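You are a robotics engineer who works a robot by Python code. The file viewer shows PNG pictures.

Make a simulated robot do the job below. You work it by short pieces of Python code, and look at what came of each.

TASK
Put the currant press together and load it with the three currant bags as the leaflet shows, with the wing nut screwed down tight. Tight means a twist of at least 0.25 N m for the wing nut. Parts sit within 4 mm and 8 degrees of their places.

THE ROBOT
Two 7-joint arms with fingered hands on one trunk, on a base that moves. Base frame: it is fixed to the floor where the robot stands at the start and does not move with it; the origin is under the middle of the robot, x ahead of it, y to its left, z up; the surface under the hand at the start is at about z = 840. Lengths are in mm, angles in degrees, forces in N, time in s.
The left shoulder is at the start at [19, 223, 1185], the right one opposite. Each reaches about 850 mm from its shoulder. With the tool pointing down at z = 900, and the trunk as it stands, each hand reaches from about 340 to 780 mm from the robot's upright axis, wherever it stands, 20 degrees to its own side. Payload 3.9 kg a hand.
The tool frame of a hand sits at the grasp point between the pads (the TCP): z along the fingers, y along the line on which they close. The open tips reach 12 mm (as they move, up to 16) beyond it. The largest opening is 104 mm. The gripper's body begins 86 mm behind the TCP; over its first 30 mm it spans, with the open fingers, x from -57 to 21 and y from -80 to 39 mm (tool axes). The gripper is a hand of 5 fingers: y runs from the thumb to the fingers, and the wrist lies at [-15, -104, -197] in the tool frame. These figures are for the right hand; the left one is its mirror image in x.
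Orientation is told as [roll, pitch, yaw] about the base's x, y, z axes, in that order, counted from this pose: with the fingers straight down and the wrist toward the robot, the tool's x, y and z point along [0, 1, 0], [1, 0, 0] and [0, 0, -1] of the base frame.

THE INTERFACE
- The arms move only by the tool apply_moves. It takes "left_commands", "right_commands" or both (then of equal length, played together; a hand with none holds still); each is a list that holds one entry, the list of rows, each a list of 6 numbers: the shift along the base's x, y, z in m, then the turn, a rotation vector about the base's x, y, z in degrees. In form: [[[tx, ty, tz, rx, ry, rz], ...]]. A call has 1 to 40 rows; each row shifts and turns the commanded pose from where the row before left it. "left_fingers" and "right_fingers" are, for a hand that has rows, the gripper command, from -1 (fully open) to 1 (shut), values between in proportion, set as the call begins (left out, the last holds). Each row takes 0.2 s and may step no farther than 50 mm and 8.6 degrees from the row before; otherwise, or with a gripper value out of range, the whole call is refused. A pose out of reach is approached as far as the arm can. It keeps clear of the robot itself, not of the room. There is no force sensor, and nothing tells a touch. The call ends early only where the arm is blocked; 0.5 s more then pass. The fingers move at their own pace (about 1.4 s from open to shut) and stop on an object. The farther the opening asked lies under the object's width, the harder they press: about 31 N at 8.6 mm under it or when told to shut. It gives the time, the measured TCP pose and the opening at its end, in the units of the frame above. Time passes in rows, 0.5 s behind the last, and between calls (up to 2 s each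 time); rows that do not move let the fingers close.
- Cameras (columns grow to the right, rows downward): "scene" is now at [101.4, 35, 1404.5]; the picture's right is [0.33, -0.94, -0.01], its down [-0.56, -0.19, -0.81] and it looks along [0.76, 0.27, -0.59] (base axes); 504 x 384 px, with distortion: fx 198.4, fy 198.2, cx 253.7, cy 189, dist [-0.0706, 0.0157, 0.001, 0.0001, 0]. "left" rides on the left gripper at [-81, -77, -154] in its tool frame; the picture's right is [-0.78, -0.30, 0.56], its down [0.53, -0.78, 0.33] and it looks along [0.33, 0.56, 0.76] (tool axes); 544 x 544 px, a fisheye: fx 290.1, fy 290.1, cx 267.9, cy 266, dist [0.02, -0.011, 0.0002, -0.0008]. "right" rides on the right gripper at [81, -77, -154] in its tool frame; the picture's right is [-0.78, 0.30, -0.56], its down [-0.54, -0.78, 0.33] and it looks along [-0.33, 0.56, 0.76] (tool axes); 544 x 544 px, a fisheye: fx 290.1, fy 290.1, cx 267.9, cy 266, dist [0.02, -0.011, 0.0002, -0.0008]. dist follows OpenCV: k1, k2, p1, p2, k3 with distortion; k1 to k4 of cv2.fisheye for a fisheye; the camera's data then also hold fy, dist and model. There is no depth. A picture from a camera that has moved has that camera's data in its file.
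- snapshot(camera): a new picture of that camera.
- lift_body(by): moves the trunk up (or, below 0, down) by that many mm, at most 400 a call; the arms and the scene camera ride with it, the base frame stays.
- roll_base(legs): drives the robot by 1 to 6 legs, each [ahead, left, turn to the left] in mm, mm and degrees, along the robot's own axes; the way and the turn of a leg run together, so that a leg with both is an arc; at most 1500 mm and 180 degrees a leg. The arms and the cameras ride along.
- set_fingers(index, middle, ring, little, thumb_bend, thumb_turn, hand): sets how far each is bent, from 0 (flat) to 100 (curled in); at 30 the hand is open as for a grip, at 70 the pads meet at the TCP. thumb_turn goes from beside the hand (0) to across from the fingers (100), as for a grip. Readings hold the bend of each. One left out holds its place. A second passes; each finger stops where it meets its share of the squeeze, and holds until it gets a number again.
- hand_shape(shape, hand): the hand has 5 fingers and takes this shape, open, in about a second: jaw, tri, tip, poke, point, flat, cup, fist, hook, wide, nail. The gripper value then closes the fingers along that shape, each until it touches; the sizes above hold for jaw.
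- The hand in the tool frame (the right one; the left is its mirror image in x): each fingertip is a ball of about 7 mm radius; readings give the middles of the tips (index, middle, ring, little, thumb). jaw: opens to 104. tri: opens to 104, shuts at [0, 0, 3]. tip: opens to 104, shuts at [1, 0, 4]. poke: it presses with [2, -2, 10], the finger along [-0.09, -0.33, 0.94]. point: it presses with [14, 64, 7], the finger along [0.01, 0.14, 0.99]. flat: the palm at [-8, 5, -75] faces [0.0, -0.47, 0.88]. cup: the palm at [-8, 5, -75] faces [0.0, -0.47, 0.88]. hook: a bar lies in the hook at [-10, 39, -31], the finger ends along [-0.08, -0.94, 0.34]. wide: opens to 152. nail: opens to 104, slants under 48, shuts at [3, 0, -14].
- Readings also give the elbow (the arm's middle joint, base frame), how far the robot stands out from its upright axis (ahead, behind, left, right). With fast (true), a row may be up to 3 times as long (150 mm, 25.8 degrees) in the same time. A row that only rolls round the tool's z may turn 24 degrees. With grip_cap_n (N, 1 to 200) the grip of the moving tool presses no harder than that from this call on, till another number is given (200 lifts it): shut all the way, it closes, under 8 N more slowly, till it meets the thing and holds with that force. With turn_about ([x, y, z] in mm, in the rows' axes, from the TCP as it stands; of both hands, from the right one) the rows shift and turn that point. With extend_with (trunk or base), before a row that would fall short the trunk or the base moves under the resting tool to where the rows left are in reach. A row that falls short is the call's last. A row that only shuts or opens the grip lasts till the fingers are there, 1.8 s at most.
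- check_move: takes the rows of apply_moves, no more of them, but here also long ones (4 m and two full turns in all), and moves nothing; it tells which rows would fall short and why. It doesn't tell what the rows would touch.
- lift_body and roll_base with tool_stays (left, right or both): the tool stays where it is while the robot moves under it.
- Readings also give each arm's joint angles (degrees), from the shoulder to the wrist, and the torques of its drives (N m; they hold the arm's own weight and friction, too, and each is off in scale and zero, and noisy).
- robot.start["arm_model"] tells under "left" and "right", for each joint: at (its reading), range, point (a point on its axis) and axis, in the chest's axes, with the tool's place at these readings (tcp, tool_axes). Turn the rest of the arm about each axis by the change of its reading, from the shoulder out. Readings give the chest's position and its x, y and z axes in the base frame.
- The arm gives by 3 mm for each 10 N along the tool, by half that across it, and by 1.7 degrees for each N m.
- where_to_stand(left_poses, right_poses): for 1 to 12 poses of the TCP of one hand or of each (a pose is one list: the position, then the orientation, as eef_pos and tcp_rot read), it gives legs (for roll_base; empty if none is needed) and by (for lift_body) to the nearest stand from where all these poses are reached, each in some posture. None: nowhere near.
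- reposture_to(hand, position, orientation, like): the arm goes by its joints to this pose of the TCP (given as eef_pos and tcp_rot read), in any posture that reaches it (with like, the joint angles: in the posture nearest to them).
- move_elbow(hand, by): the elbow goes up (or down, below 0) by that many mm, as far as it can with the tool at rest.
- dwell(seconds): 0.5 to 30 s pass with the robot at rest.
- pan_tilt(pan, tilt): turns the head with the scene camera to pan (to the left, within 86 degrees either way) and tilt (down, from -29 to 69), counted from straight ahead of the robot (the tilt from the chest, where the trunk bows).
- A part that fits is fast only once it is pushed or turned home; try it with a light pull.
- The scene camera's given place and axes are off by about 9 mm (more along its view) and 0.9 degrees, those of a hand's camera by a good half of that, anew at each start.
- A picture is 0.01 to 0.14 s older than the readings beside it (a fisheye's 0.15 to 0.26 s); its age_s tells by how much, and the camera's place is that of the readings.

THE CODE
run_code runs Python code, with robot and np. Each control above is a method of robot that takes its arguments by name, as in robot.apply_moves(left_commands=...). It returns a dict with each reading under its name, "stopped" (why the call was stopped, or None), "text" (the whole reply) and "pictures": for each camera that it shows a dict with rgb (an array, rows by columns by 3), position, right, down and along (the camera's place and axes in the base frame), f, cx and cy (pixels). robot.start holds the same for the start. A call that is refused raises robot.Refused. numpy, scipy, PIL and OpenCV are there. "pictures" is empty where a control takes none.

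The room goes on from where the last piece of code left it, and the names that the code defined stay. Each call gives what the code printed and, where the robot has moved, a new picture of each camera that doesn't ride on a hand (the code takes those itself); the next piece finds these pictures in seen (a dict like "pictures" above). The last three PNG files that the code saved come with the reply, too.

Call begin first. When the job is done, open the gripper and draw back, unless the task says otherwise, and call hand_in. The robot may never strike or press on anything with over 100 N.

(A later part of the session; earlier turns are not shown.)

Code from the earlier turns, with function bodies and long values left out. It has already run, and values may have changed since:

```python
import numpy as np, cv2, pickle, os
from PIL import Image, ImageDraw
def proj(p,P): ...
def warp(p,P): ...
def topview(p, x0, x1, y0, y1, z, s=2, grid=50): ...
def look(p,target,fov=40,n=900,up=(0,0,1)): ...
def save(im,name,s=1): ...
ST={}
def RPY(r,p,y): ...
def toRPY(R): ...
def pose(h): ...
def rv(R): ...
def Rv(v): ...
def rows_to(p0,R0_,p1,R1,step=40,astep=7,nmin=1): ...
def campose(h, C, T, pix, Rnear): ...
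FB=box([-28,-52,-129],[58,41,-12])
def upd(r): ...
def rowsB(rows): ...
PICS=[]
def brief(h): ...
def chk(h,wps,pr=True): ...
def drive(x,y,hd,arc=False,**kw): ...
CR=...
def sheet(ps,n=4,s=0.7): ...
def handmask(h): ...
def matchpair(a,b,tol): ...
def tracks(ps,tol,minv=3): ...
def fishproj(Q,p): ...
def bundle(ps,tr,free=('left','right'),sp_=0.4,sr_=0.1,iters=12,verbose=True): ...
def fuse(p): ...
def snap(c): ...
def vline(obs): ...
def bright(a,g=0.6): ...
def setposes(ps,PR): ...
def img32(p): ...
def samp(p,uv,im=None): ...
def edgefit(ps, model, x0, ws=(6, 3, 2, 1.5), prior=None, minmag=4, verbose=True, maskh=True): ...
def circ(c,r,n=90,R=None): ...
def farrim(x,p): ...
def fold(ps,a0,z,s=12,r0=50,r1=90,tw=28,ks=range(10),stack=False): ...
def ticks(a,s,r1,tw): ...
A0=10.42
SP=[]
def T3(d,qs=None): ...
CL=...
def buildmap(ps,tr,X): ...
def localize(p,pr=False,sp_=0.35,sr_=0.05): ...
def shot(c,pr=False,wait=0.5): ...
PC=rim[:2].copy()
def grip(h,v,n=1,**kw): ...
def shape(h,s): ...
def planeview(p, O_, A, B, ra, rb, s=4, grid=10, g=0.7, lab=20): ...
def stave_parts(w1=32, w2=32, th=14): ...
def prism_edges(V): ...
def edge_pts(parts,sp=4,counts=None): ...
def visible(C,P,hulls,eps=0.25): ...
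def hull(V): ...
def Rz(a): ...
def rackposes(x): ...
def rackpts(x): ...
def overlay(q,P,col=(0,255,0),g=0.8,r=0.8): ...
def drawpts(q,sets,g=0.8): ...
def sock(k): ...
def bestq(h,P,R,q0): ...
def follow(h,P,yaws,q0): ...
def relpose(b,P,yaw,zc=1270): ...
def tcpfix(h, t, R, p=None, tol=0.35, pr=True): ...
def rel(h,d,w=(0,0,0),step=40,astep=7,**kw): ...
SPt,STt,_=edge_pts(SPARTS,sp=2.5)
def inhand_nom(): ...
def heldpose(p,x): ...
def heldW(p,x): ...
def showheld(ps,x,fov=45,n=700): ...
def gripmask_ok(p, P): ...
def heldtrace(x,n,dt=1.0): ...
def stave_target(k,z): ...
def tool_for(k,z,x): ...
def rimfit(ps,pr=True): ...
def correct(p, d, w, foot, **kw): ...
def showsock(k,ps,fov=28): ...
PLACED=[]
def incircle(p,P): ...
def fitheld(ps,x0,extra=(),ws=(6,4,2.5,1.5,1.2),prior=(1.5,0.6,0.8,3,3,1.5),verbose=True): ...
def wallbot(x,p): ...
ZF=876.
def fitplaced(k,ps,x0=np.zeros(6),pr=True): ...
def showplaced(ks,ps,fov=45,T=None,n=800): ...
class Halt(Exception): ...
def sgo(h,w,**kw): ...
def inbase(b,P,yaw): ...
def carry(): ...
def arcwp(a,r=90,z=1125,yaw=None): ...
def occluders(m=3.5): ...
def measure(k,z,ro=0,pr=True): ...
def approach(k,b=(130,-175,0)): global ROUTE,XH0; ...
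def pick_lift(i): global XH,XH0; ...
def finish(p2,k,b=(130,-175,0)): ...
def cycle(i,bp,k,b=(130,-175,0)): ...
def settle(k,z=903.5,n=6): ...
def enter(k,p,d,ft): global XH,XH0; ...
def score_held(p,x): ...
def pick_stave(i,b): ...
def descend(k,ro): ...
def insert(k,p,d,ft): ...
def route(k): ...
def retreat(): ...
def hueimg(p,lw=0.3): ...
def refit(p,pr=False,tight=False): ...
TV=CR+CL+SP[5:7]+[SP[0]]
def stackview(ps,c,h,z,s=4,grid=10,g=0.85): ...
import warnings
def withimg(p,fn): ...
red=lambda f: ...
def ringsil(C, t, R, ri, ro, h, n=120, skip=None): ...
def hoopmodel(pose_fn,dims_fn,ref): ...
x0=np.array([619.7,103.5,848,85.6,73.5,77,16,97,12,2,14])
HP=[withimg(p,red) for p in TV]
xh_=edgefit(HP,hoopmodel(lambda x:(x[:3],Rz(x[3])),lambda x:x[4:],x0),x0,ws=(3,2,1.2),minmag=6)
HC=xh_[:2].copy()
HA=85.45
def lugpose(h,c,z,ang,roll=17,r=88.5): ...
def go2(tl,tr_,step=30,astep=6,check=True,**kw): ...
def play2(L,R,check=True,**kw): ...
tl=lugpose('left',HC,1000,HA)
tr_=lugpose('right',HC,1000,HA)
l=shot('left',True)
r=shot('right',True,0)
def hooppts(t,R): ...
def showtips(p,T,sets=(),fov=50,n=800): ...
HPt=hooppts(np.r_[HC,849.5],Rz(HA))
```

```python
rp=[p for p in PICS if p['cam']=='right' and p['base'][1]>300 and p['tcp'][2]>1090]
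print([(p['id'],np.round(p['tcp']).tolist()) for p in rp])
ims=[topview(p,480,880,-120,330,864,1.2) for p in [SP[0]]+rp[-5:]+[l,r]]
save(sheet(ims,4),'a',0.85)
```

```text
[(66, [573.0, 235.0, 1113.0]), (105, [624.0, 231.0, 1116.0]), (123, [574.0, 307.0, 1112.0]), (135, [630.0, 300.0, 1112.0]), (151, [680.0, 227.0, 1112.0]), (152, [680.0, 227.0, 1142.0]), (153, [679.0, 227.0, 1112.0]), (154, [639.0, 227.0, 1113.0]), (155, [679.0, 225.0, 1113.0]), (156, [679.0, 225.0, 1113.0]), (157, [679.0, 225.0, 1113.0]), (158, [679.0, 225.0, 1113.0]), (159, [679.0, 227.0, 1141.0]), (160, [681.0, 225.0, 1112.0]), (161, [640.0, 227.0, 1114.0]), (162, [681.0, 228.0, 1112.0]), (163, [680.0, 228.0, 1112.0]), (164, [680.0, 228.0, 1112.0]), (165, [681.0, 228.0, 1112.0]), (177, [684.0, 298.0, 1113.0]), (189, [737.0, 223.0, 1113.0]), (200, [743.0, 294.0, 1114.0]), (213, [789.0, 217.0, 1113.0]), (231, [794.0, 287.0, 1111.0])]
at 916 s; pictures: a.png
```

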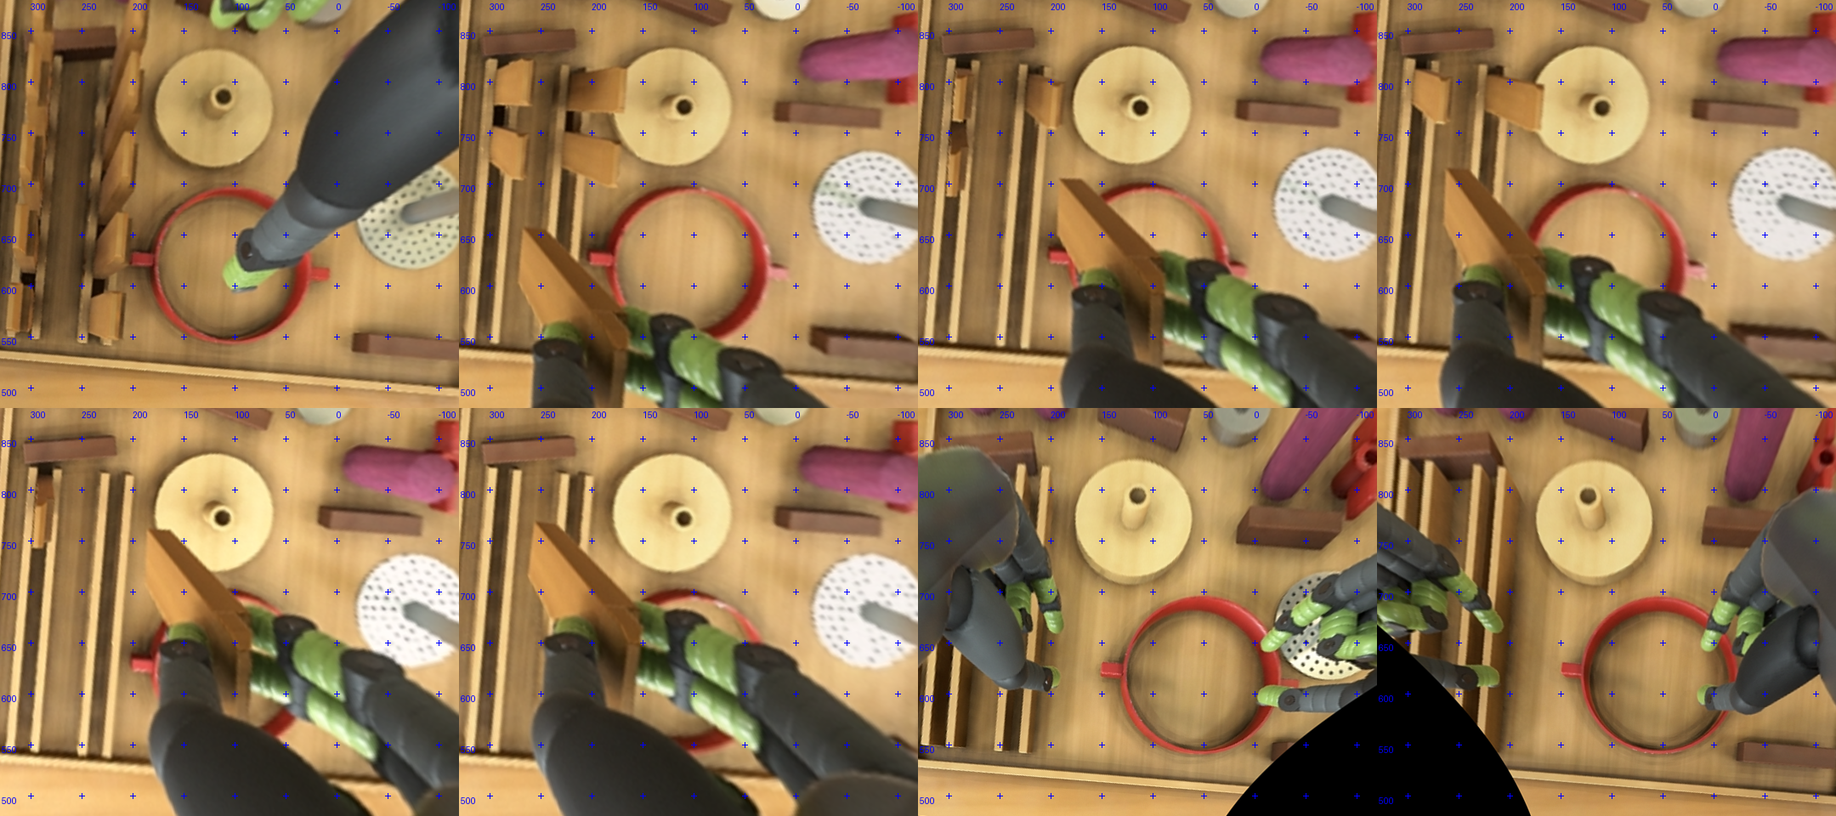

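```python
HD=np.array([73.2,76.5,16.2,97.5,11.6,3.2,12.6])
def fithoop(ps,c,ang,z=849.7,ws=(8,4,2,1.2)):
    x0=np.r_[c,z,ang];x=x0
    x=edgefit([withimg(p,red) for p in ps],hoopmodel(lambda x:(x[:3],Rz(x[3])),lambda x:HD,x0),x0,ws=ws,minmag=8,prior=(20,20,0.3,10))
    return x
go2(lugpose('left',[619,52],960,HA),lugpose('right',[619,52],960,HA))
l=shot('left',True);r=shot('right',True,0)
xh2=fithoop([l,r],(618,52),HA);xh2=fithoop([l,r],xh2[:2],xh2[3],ws=(3,2,1.2));HC=xh2[:2];HA=xh2[3]
HPt=hooppts(np.r_[HC,849.5],Rz(HA))
save(sheet([showtips(l,np.r_[HC,870],[(HPt,(0,0,255))],60),showtips(r,np.r_[HC,870],[(HPt,(0,0,255))],60)],2),'a')
```

```text
loc n 121 near 11 [-0.16  0.54 -0.16 -0.02 -0.05 -0.02] tcp [628.01 141.3  964.58] [-16.79  -0.24  -4.37]
loc n 126 near 5 [-0.2   0.07 -0.13 -0.03  0.01  0.01] tcp [612.4  -39.33 963.78] [17.04  0.12 -4.37]
fit [617.89  53.7  849.97  84.88] n 481 med 0.3 inl 0.87
fit [617.89  53.73 849.95  84.92] n 479 med 0.3 inl 0.89
at 917 s; pictures: scene, a.png
```

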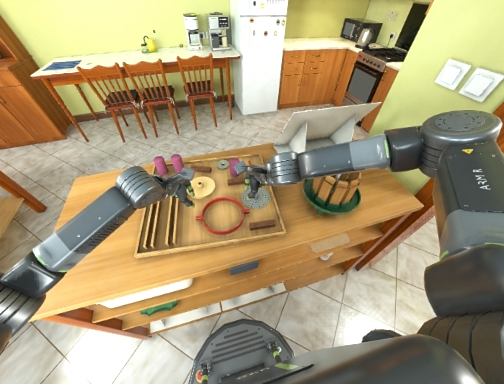

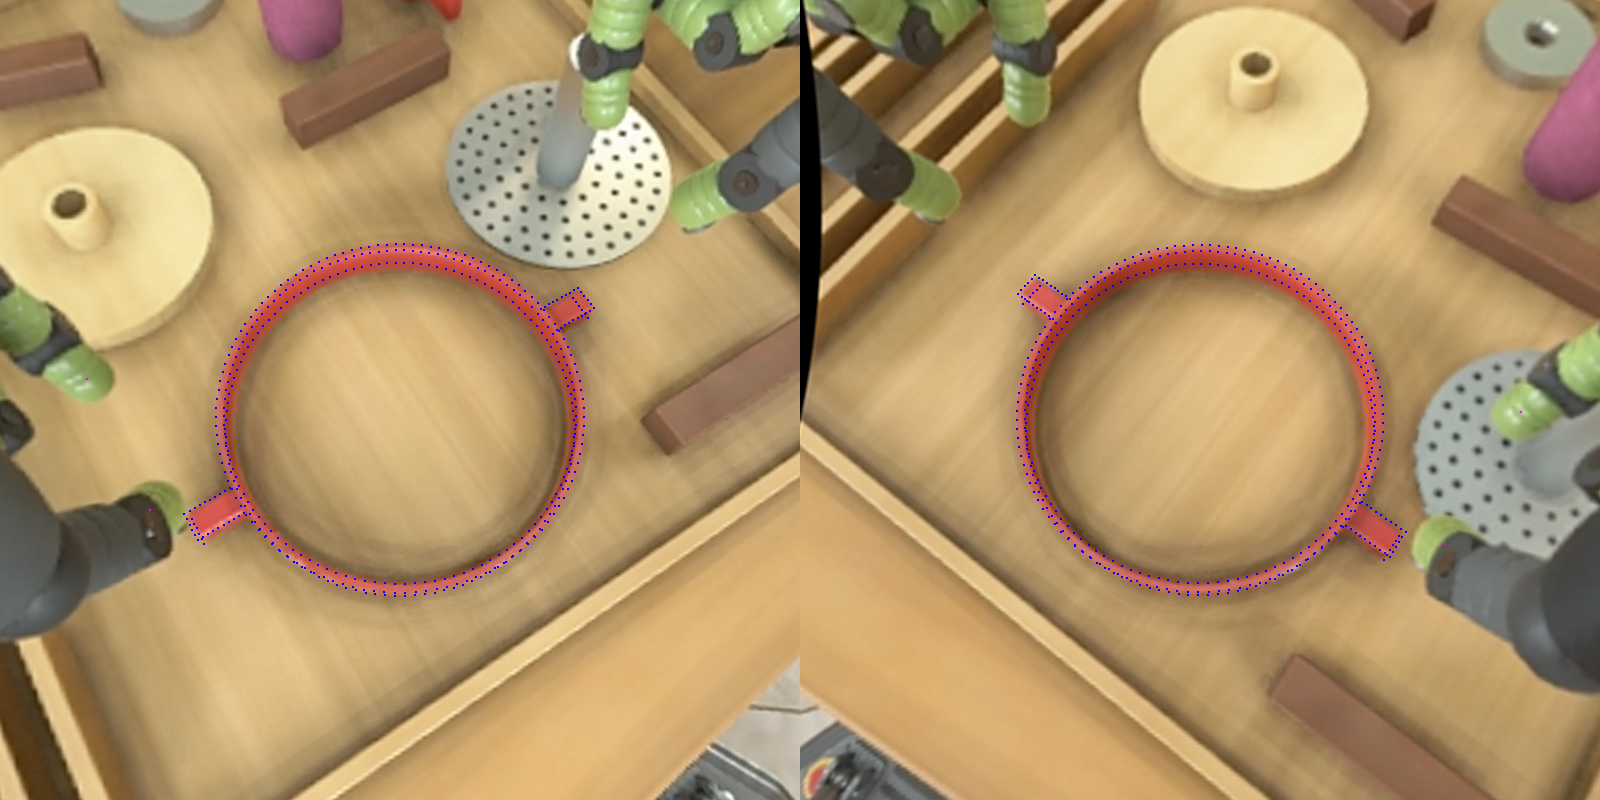

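```python
def rel2(dl,dr,wl=(0,0,0),wr=(0,0,0),step=30,astep=6,**kw):
    n=max(1,int(np.ceil(max(np.linalg.norm(dl),np.linalg.norm(dr))/step)),int(np.ceil(max(np.linalg.norm(wl),np.linalg.norm(wr))/astep)))
    return play2([list(np.array(dl,float)/n/1000)+list(np.array(wl,float)/n)]*n,[list(np.array(dr,float)/n/1000)+list(np.array(wr,float)/n)]*n,**kw)
def shot2():
    upd(robot.dwell(seconds=0.5));return shot('left',wait=0),shot('right',wait=0)
def fix2(tl,tr_,l,r,g=1.0,**kw):
    dl,wl=tcpfix('left',*tl,l);dr,wr=tcpfix('right',*tr_,r);rel2(dl*g,dr*g,wl*g,wr*g,**kw)
go2(lugpose('left',HC,885,HA),lugpose('right',HC,885,HA),step=25)
l,r=shot2();x=fithoop([l,r],HC,HA)
if np.linalg.norm(x[:2]-HC)>2: raise Halt('moved')
fix2(lugpose('left',HC,862,HA),lugpose('right',HC,862,HA),l,r,step=8)
l,r=shot2();fix2(lugpose('left',HC,858.3,HA),lugpose('right',HC,858.3,HA),l,r,0.9)
l,r=shot2();print(l['tv'],r['tv'])
Z6=[[0]*6]
upd(robot.apply_moves(left_commands=[Z6],right_commands=[Z6],left_fingers=1,right_fingers=1,grip_cap_n=7))
l,r=shot2();print(l['tips'][[0,4]].tolist(),r['tips'][[0,4]].tolist(),ST['left_opening'],ST['right_opening'])
x=fithoop([l,r],HC,HA)
save(sheet([showtips(l,lugpose('left',HC,858,HA)[0],[(HPt,(0,0,255))],35),showtips(r,lugpose('right',HC,858,HA)[0],[(HPt,(0,0,255))],35)],2),'a')
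```

```text
fit [618.85  53.73 849.86  85.01] n 418 med 0.4 inl 0.73
fix [ -1.18  -0.48 -22.11] [-0.22  0.12  0.38]
fix [  2.01  -0.99 -23.4 ] [ 0.14 -0.12  0.24]
fix [ 0.84 -0.11 -2.87] [ 0.27 -0.13 -0.13]
fix [ 0.24  2.07 -4.16] [ 0.15 -0.1   0.2 ]
[626.9 142.8 863.3] [610.  -35.1 861.1]
[[-1.2, 10.8, 4.9], [0.2, -11.2, 2.7]] [[0.1, 9.9, 4.5], [0.4, -12.2, 2.3]] 4.5 5.9
fit [618.4   53.21 849.84  84.86] n 338 med 0.34 inl 0.77
at 924 s; pictures: scene, a.png
```

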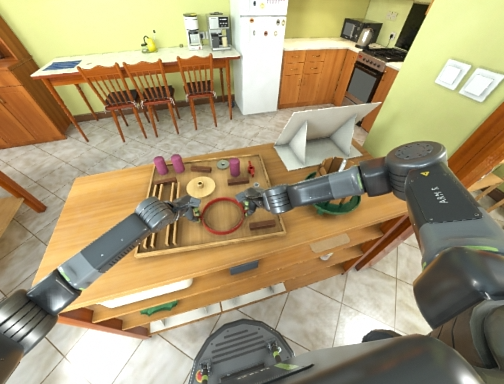

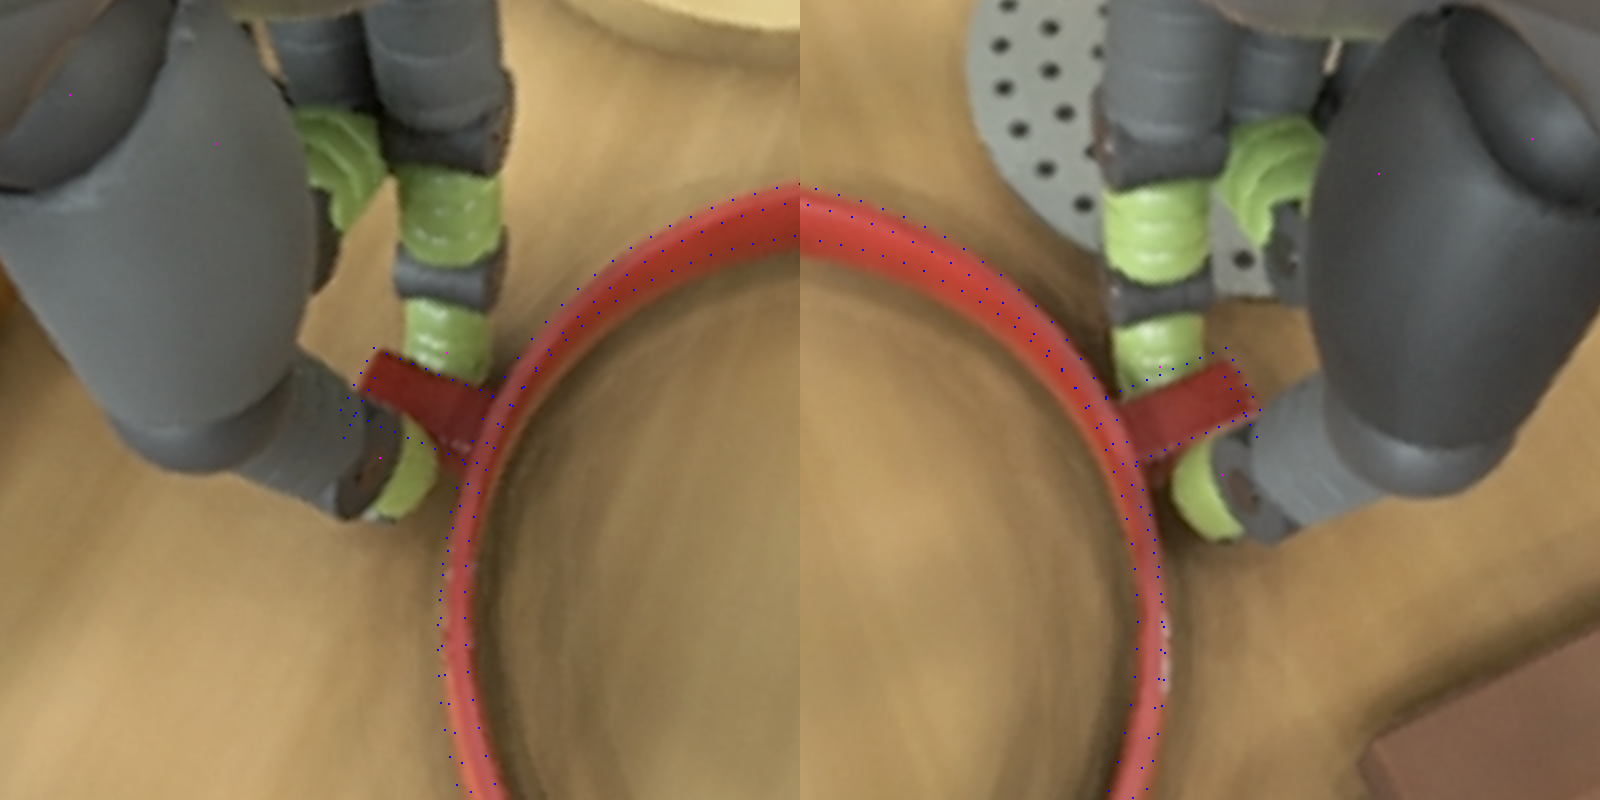

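```python
def hpose(x): return x[:3],Rz(x[3])@Rv([x[4],x[5],0])
def fithoop6(ps,x0,ws=(5,3,2,1.2),pr=True):
    return edgefit([withimg(p,red) for p in ps],hoopmodel(hpose,lambda x:HD,x0),x0,ws=ws,minmag=8,prior=(5,5,5,5,6,4),verbose=pr)
def hoopguess(l,r,rollx=0):
    a=l['tv']+l['Rv']@[-0.7,0,3.5];b=r['tv']+r['Rv']@[0.7,0,3.5];d=a-b
    return np.r_[(a+b)/2-[0,0,9],np.degrees(np.arctan2(d[1],d[0])),rollx,0]
def showhoop(l,r,x,fov=65,extra=()):
    P=hooppts(*hpose(x));return sheet([showtips(p,x[:3],[(P,(0,0,255))]+list(extra),fov) for p in(l,r)],2)
rel2((0,0,20),(0,0,20),step=5)
xhp=np.zeros(6)
for it in range(3):
    l,r=shot2();g=hoopguess(l,r,xhp[4]);xhp=fithoop6([l,r],g);print(xhp-g,l['tips'][[0,4]].tolist(),r['tips'][[0,4]].tolist())
    upd(robot.dwell(seconds=1))
save(showhoop(l,r,xhp),'a')
```

```text
fit [616.62  54.2  868.85  84.59   1.09   0.1 ] n 432 med 0.27 inl 0.87
[-1.2 -0.9 -0.2 -0.6  1.1  0.1] [[-1.2, 10.8, 4.9], [0.2, -11.2, 2.7]] [[1.2, 9.4, 3.9], [0.4, -12.2, 2.3]]
fit [616.36  54.41 869.19  84.63   2.68   0.26] n 423 med 0.27 inl 0.87
[-1.4 -0.8  0.2 -0.6  1.6  0.3] [[-1.2, 10.8, 4.9], [0.2, -11.2, 2.7]] [[1.2, 9.4, 3.9], [-0.4, -11.3, 2.9]]
fit [616.56  54.44 869.24  84.54   2.81   0.4 ] n 440 med 0.32 inl 0.86
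[-1.3 -0.6  0.1 -0.7  0.1  0.4] [[-1.2, 10.8, 4.9], [0.2, -11.2, 2.7]] [[1.2, 9.4, 3.9], [-0.4, -11.3, 2.9]]
at 931 s; pictures: scene, a.png
```

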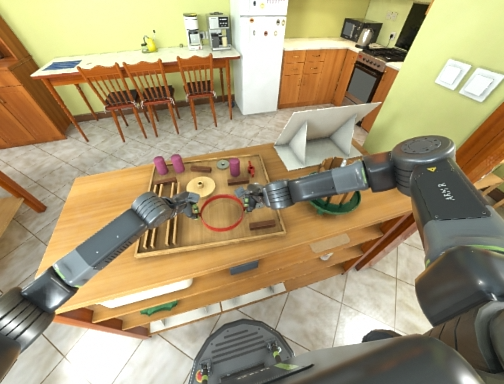

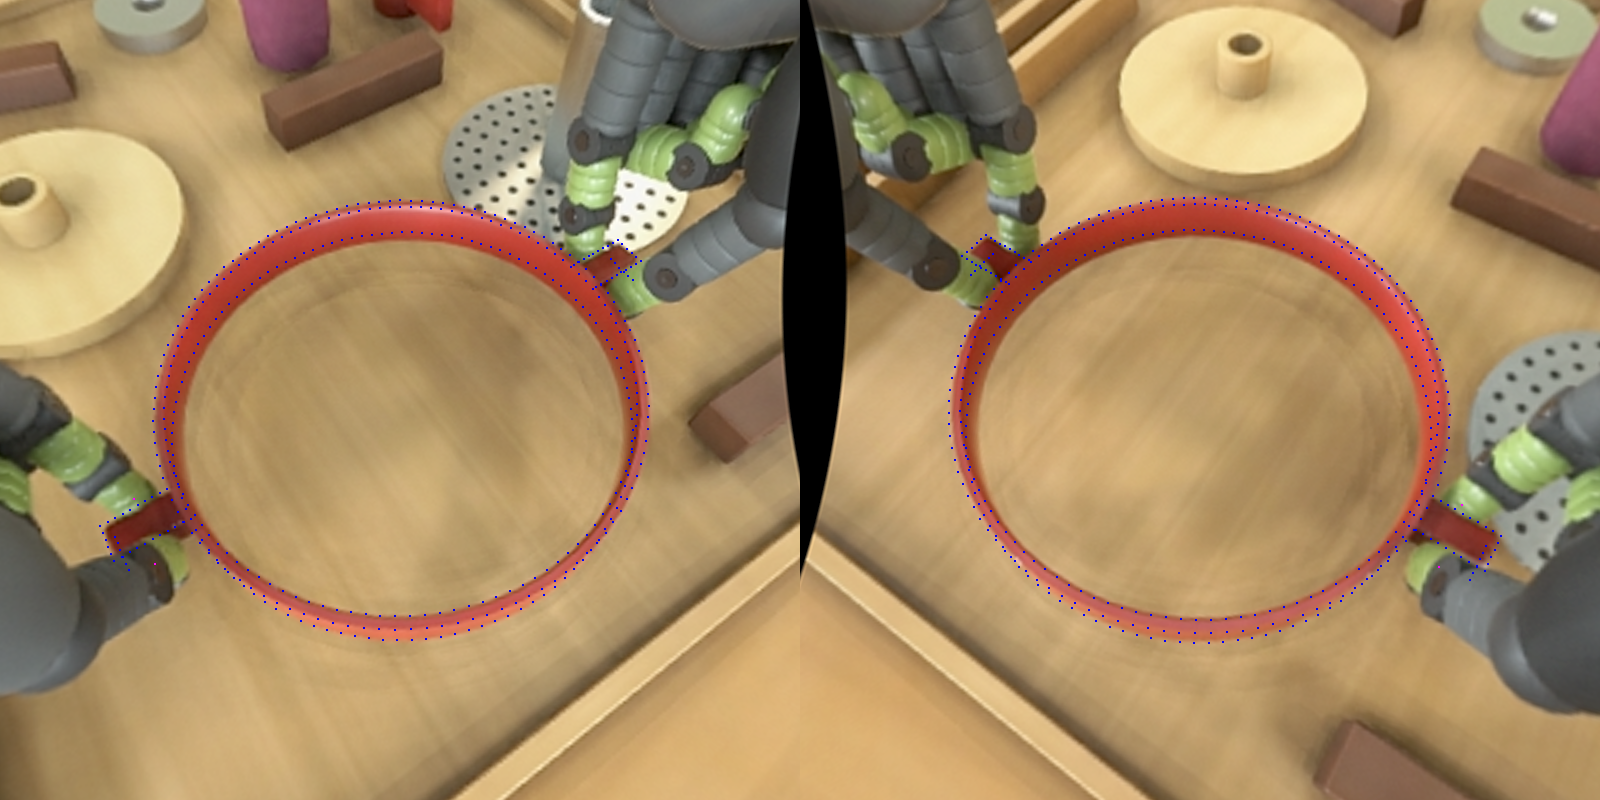

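```python
def rigid2(c,d,w,step=20,astep=3,**kw):
    n=max(1,int(np.ceil(np.linalg.norm(d)/step)),int(np.ceil(np.linalg.norm(w)/astep)));out=[]
    for h in('left','right'):
        t=pose(h)[0];rows=[];prev=t
        for i in range(1,n+1):
            q=np.asarray(c)+np.asarray(d)*i/n+Rv(np.array(w,float)*i/n)@(t-c);rows.append(list((q-prev)/1000)+list(np.array(w,float)/n));prev=q
        out.append(rows)
    return play2(*out,**kw)
rel2((0,0,200),(0,0,200),step=20)
rigid2(xhp[:3]+[0,0,200],(-10,-70,0),(0,0,15.8))
l,r=shot2();g=hoopguess(l,r,xhp[4]);xhp=fithoop6([l,r],g);print(xhp-g)
brief('left');brief('right');print(ST['robot x, y, heading'],ST['stands out'])
save(showhoop(l,r,xhp),'a')
```

```text
fit [ 607.15  -17.46 1068.81  100.24    1.95    0.38] n 446 med 0.22 inl 0.93
[-1.  -0.9 -0.8 -0.3 -0.9  0.4]
left t=936 pos [ 591.3   71.4 1082.4] rot [-16.9   0.1  10.6] open 5.0 q [ 63  14 -61 107  31 -98  86] elb [ 410  393 1140] stop None
right t=936 pos [ 624.9 -103.9 1081.1] rot [17.4 -0.1 10.6] open 6.3 q [ 110   57 -118  104  -94   38 -134] elb [ 306 -384 1335] stop None
[113.1 102.5   0. ] [564.0, 302.0, 354.0, 566.0]
at 936 s; pictures: scene, a.png
```

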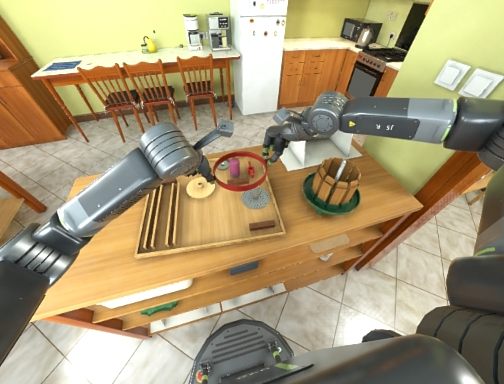

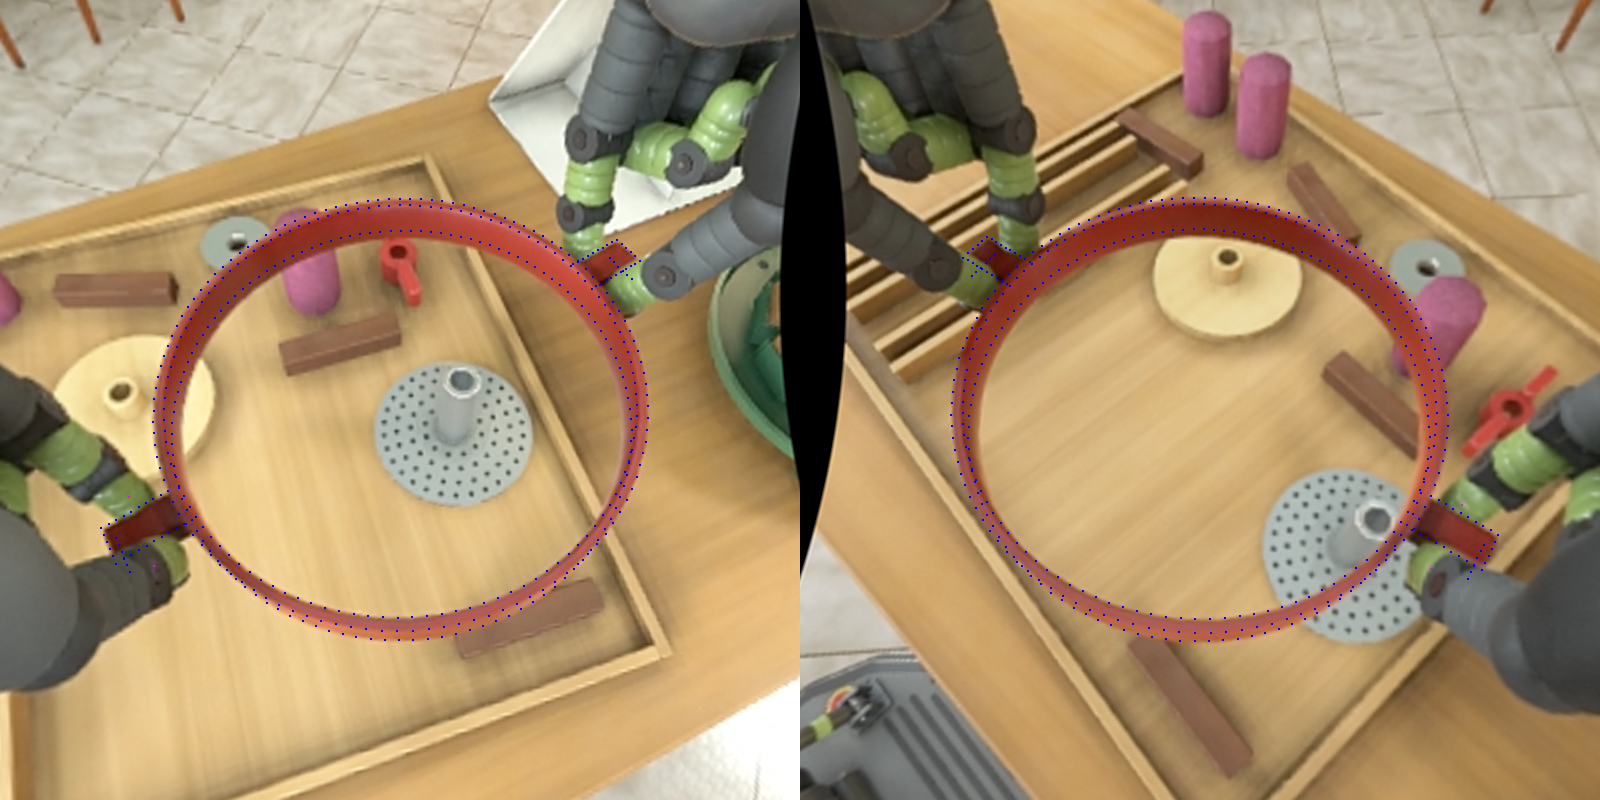

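```python
drive(113,-256,0)
def hoopstate(pr=True):
    global xhp
    l,r=shot2();g=hoopguess(l,r,xhp[4])+[-1,-0.8,-0.5,-0.3,0,0.4];xhp=fithoop6([l,r],g,pr=pr)
    return l,r
def hoopgo(z,**kw):
    t,R=hpose(xhp);Rt_=Rz(A0+90);rigid2(t+R@[0,0,8],np.r_[PC,z+8]-(t+R@[0,0,8]),rv(Rt_@R.T),**kw)
l,r=hoopstate();print('rim',rimfit([l,r])-PC)
hoopgo(1060);l,r=hoopstate()
def tongues():
    P=[]
    for k in range(10):
        t,R=stave_target(k,ZF);P.append(t+SPt[SPt[:,2]>124]@R.T)
    return [(np.vstack(P),(0,255,255))]
hoopgo(1012,step=15);l,r=hoopstate();print('rim',rimfit([l,r])-PC)
save(showhoop(l,r,xhp,extra=tongues()),'a');brief('left');brief('right')
```

```text
base [ 109.  -253.4    0.3] stop None
fit [ 608.15 -379.85 1068.94   99.79    1.81    0.09] n 438 med 0.32 inl 0.86
fit [ 606.71 -376.07] n 168 med 0.29 inl 0.8
rim [ 0.6 -0.2]
fit [ 606.08 -376.35 1059.7   100.68   -0.05   -0.25] n 310 med 0.2 inl 0.89
fit [ 604.24 -374.36 1012.51   99.89   -1.14    1.14] n 363 med 0.32 inl 0.83
fit [ 606.8  -376.19] n 116 med 0.32 inl 0.84
rim [ 0.7 -0.3]
left t=942 pos [ 589.7 -286.4 1024. ] rot [-17.2  -1.4  11. ] open 4.3 q [ 57  17 -65 108  24 -92  87] elb [ 394   38 1108] stop None
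right t=942 pos [ 620.7 -461.4 1024.4] rot [17.4 -1.9 10.9] open 4.3 q [ 102   57 -119  105 -107   31 -126] elb [ 311 -745 1309] stop None
at 942 s; pictures: scene, a.png
```

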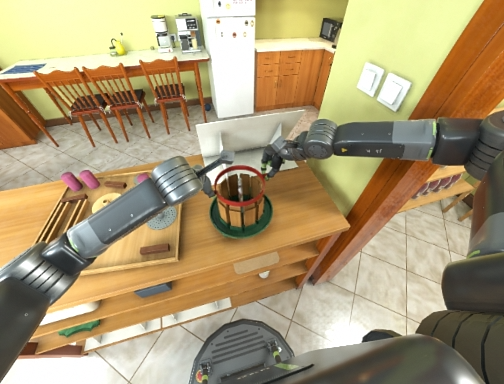

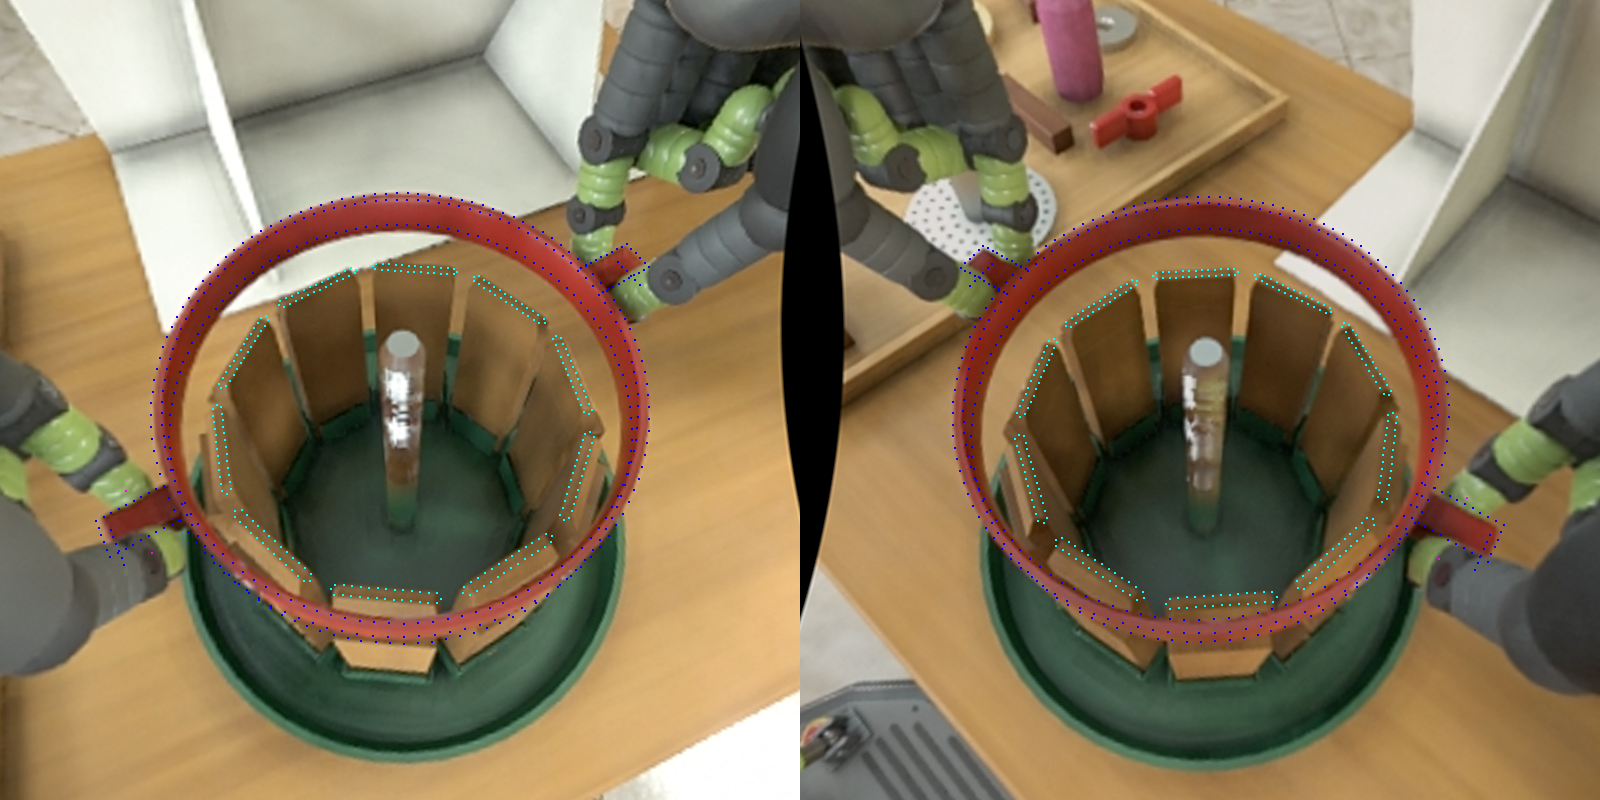

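```python
hoopgo(1004,step=8);l,r=hoopstate()
hoopgo(996,step=4);l,r=hoopstate()
if abs(xhp[4])>3 or abs(xhp[5])>2: raise Halt('tilt')
hoopgo(988,step=4);l,r=hoopstate()
print(l['tv'],r['tv'],hoopguess(l,r))
save(showhoop(l,r,xhp,extra=tongues()),'a')
```

```text
fit [ 607.71 -376.87 1003.68  100.66    0.2    -0.68] n 367 med 0.35 inl 0.83
fit [ 604.75 -376.22  996.49  100.25    0.34   -0.74] n 422 med 0.35 inl 0.81
fit [ 606.06 -375.8   986.69  100.67   -0.85    0.74] n 331 med 0.23 inl 0.94
[ 589.7 -287.5  999.7] [ 624.2 -462.8  999.5] [ 607.  -375.1  987.5  101.1    0.     0. ]
at 946 s; pictures: scene, a.png
```

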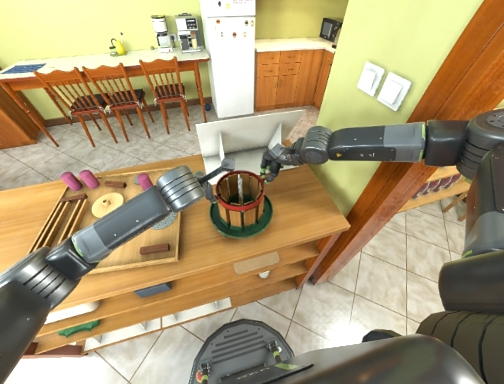

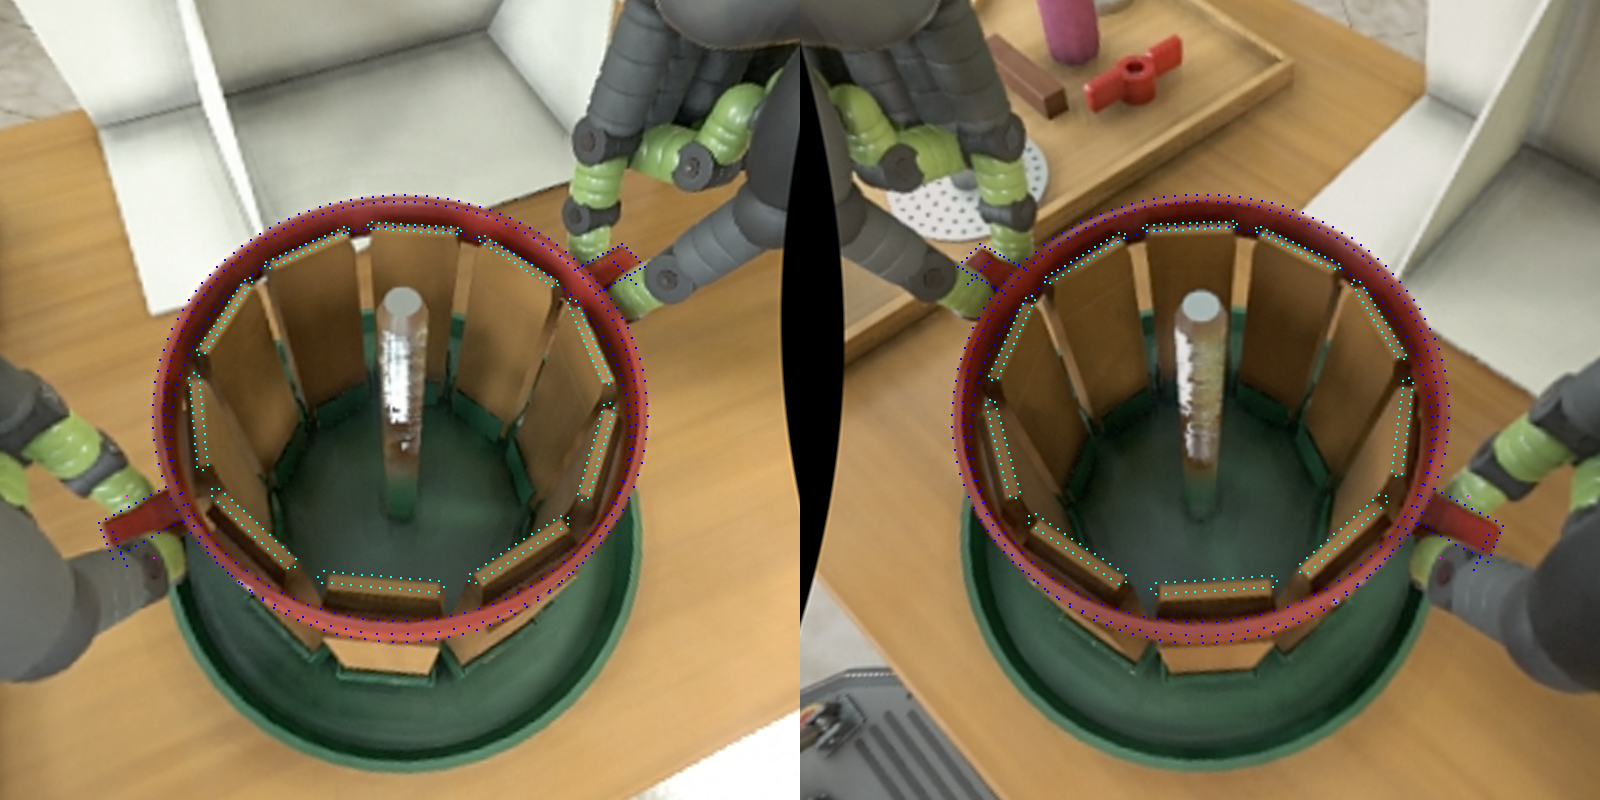

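```python
rel2((0,0,-7.5),(0,0,-7.5),step=3);l,r=hoopstate();print(hoopguess(l,r))
upd(robot.apply_moves(left_commands=[Z6],right_commands=[Z6],left_fingers=0.45,right_fingers=0.45))
u=Rz(A0+90)[:,0]
rel2(u*6+[0,0,25],-u*6+[0,0,25],step=10);rel2(u*20+[0,0,35],-u*20+[0,0,35],step=20)
l,r=shot2();xhp=fithoop6([l,r],np.r_[PC,981.5,A0+90,0,0]);print('rim',rimfit([l,r])-PC)
save(showhoop(l,r,xhp,55,extra=tongues()),'a')
```

```text
fit [ 606.42 -374.42  981.17  100.97   -0.85   -0.52] n 266 med 0.29 inl 0.89
[ 607.9 -373.5  981.3  101.     0.     0. ]
fit [ 606.23 -374.34  981.54  101.11   -0.77   -0.17] n 360 med 0.17 inl 0.98
fit [ 605.48 -375.35] n 68 med 0.22 inl 0.88
rim [-0.6  0.6]
at 952 s; pictures: scene, a.png
```

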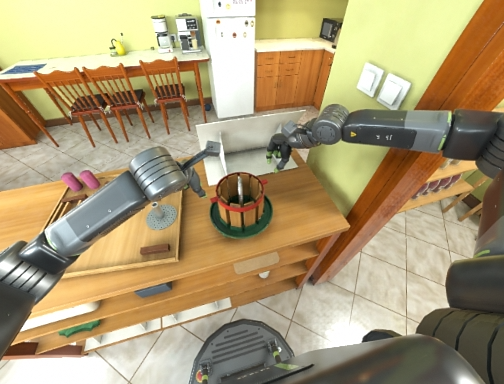

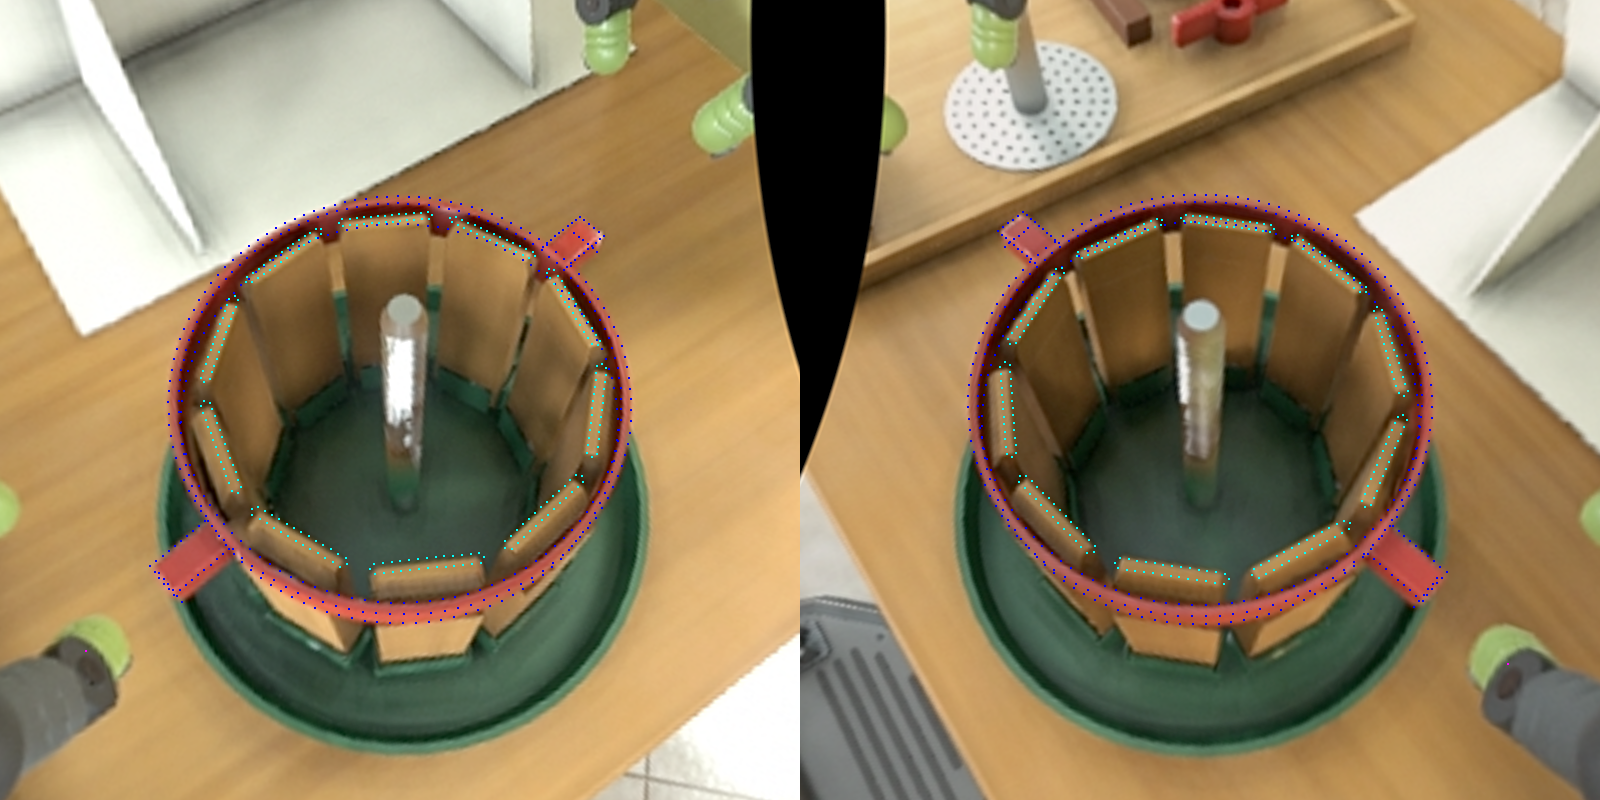

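```python
go2((np.array([520,-100,1120.]),RPY(-10,0,0)),(np.array([520,-480,1150.]),RPY(10,0,-10)))
shape('left','fist')
for C,pix,Rn in [((430,-170,1010),(470,220),RPY(0,-30,-30)),((450,-150,1015),(440,150),RPY(-10,-20,-40)),((520,-130,1020),(400,90),RPY(-10,-20,-60))]:
    t,R=campose('left',np.array(C,float),np.r_[PC,990],pix,Rn);B=t+FB@R.T;print(t,toRPY(R),B.min(0),B.max(0),chk('left',[(t,R)]))
```

```text
fist 0.1 [[-6.3, -4.8, -53.7], [10.0, -6.6, -55.3], [24.7, -11.1, -57.5], [38.4, -11.3, -61.6], [-20.1, 20.7, -20.1]] [97.0, 98.0, 96.0, 96.0, 88.0, 65.0]
[ 618.3 -187.9  986.3] [-21.  -58.6 -11.6] [ 486.7 -209.9  936.9] [ 659.   -67.  1089.3] True
[ 620.1 -181.9  935.1] [-19.8 -40.7 -18.6] [ 507.3 -208.6  894.9] [ 673.4  -55.1 1061. ] True
[ 663.4 -192.5  911.1] [-11.1 -28.7 -42.1] [ 580.7 -229.7  886.7] [ 729.6  -64.1 1046.5] True
at 956 s; pictures: scene
```

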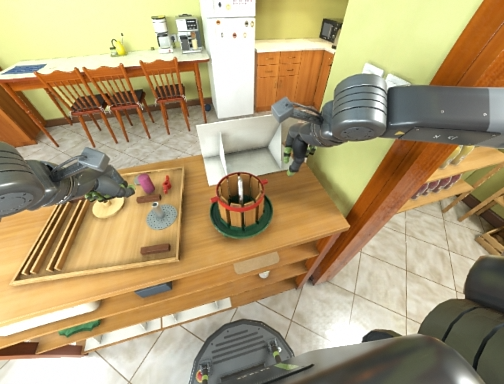

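```python
t,R=campose('left',np.array((430,-170,1010.)),np.r_[PC,990],(470,220),RPY(0,-30,-30));LSIDE=(t,R)
w=[((600,-150,1100),RPY(-10,-30,-10)),(t+[0,0,60],R),(t,R)]
sgo('left',w,step=30);brief('left');LS=shot('left',True)
def sideview(p,c,hw,z0,z1,s=6,grid=10,lab=10,g=0.75):
    d=np.r_[np.asarray(c)[:2]-p['position'][:2],0];d/=np.linalg.norm(d);A=np.array([d[1],-d[0],0])
    return planeview(p,np.r_[c[:2],0],A,(0,0,-1),(-hw,hw),(-z1,-z0),s,grid,g,lab)
save(sideview(LS,PC,120,840,1055,6,10,20),'a')
save(showplaced(PLACED,[LS],48,np.r_[PC,960],1000),'b')
```

```text
left t=959 pos [ 618.6 -189.1  987.5] rot [-20.4 -58.8 -11.8] open 95.8 q [  5  22 -27 104 -48  -3  81] elb [169  81 968] stop None
loc n 10 near 1 [-0.02 -0.06 -0.15  0.    0.04  0.02] tcp [ 617.97 -189.31  988.48] [-20.27 -58.71 -11.92]
at 959 s; pictures: scene, a.png, b.png
```

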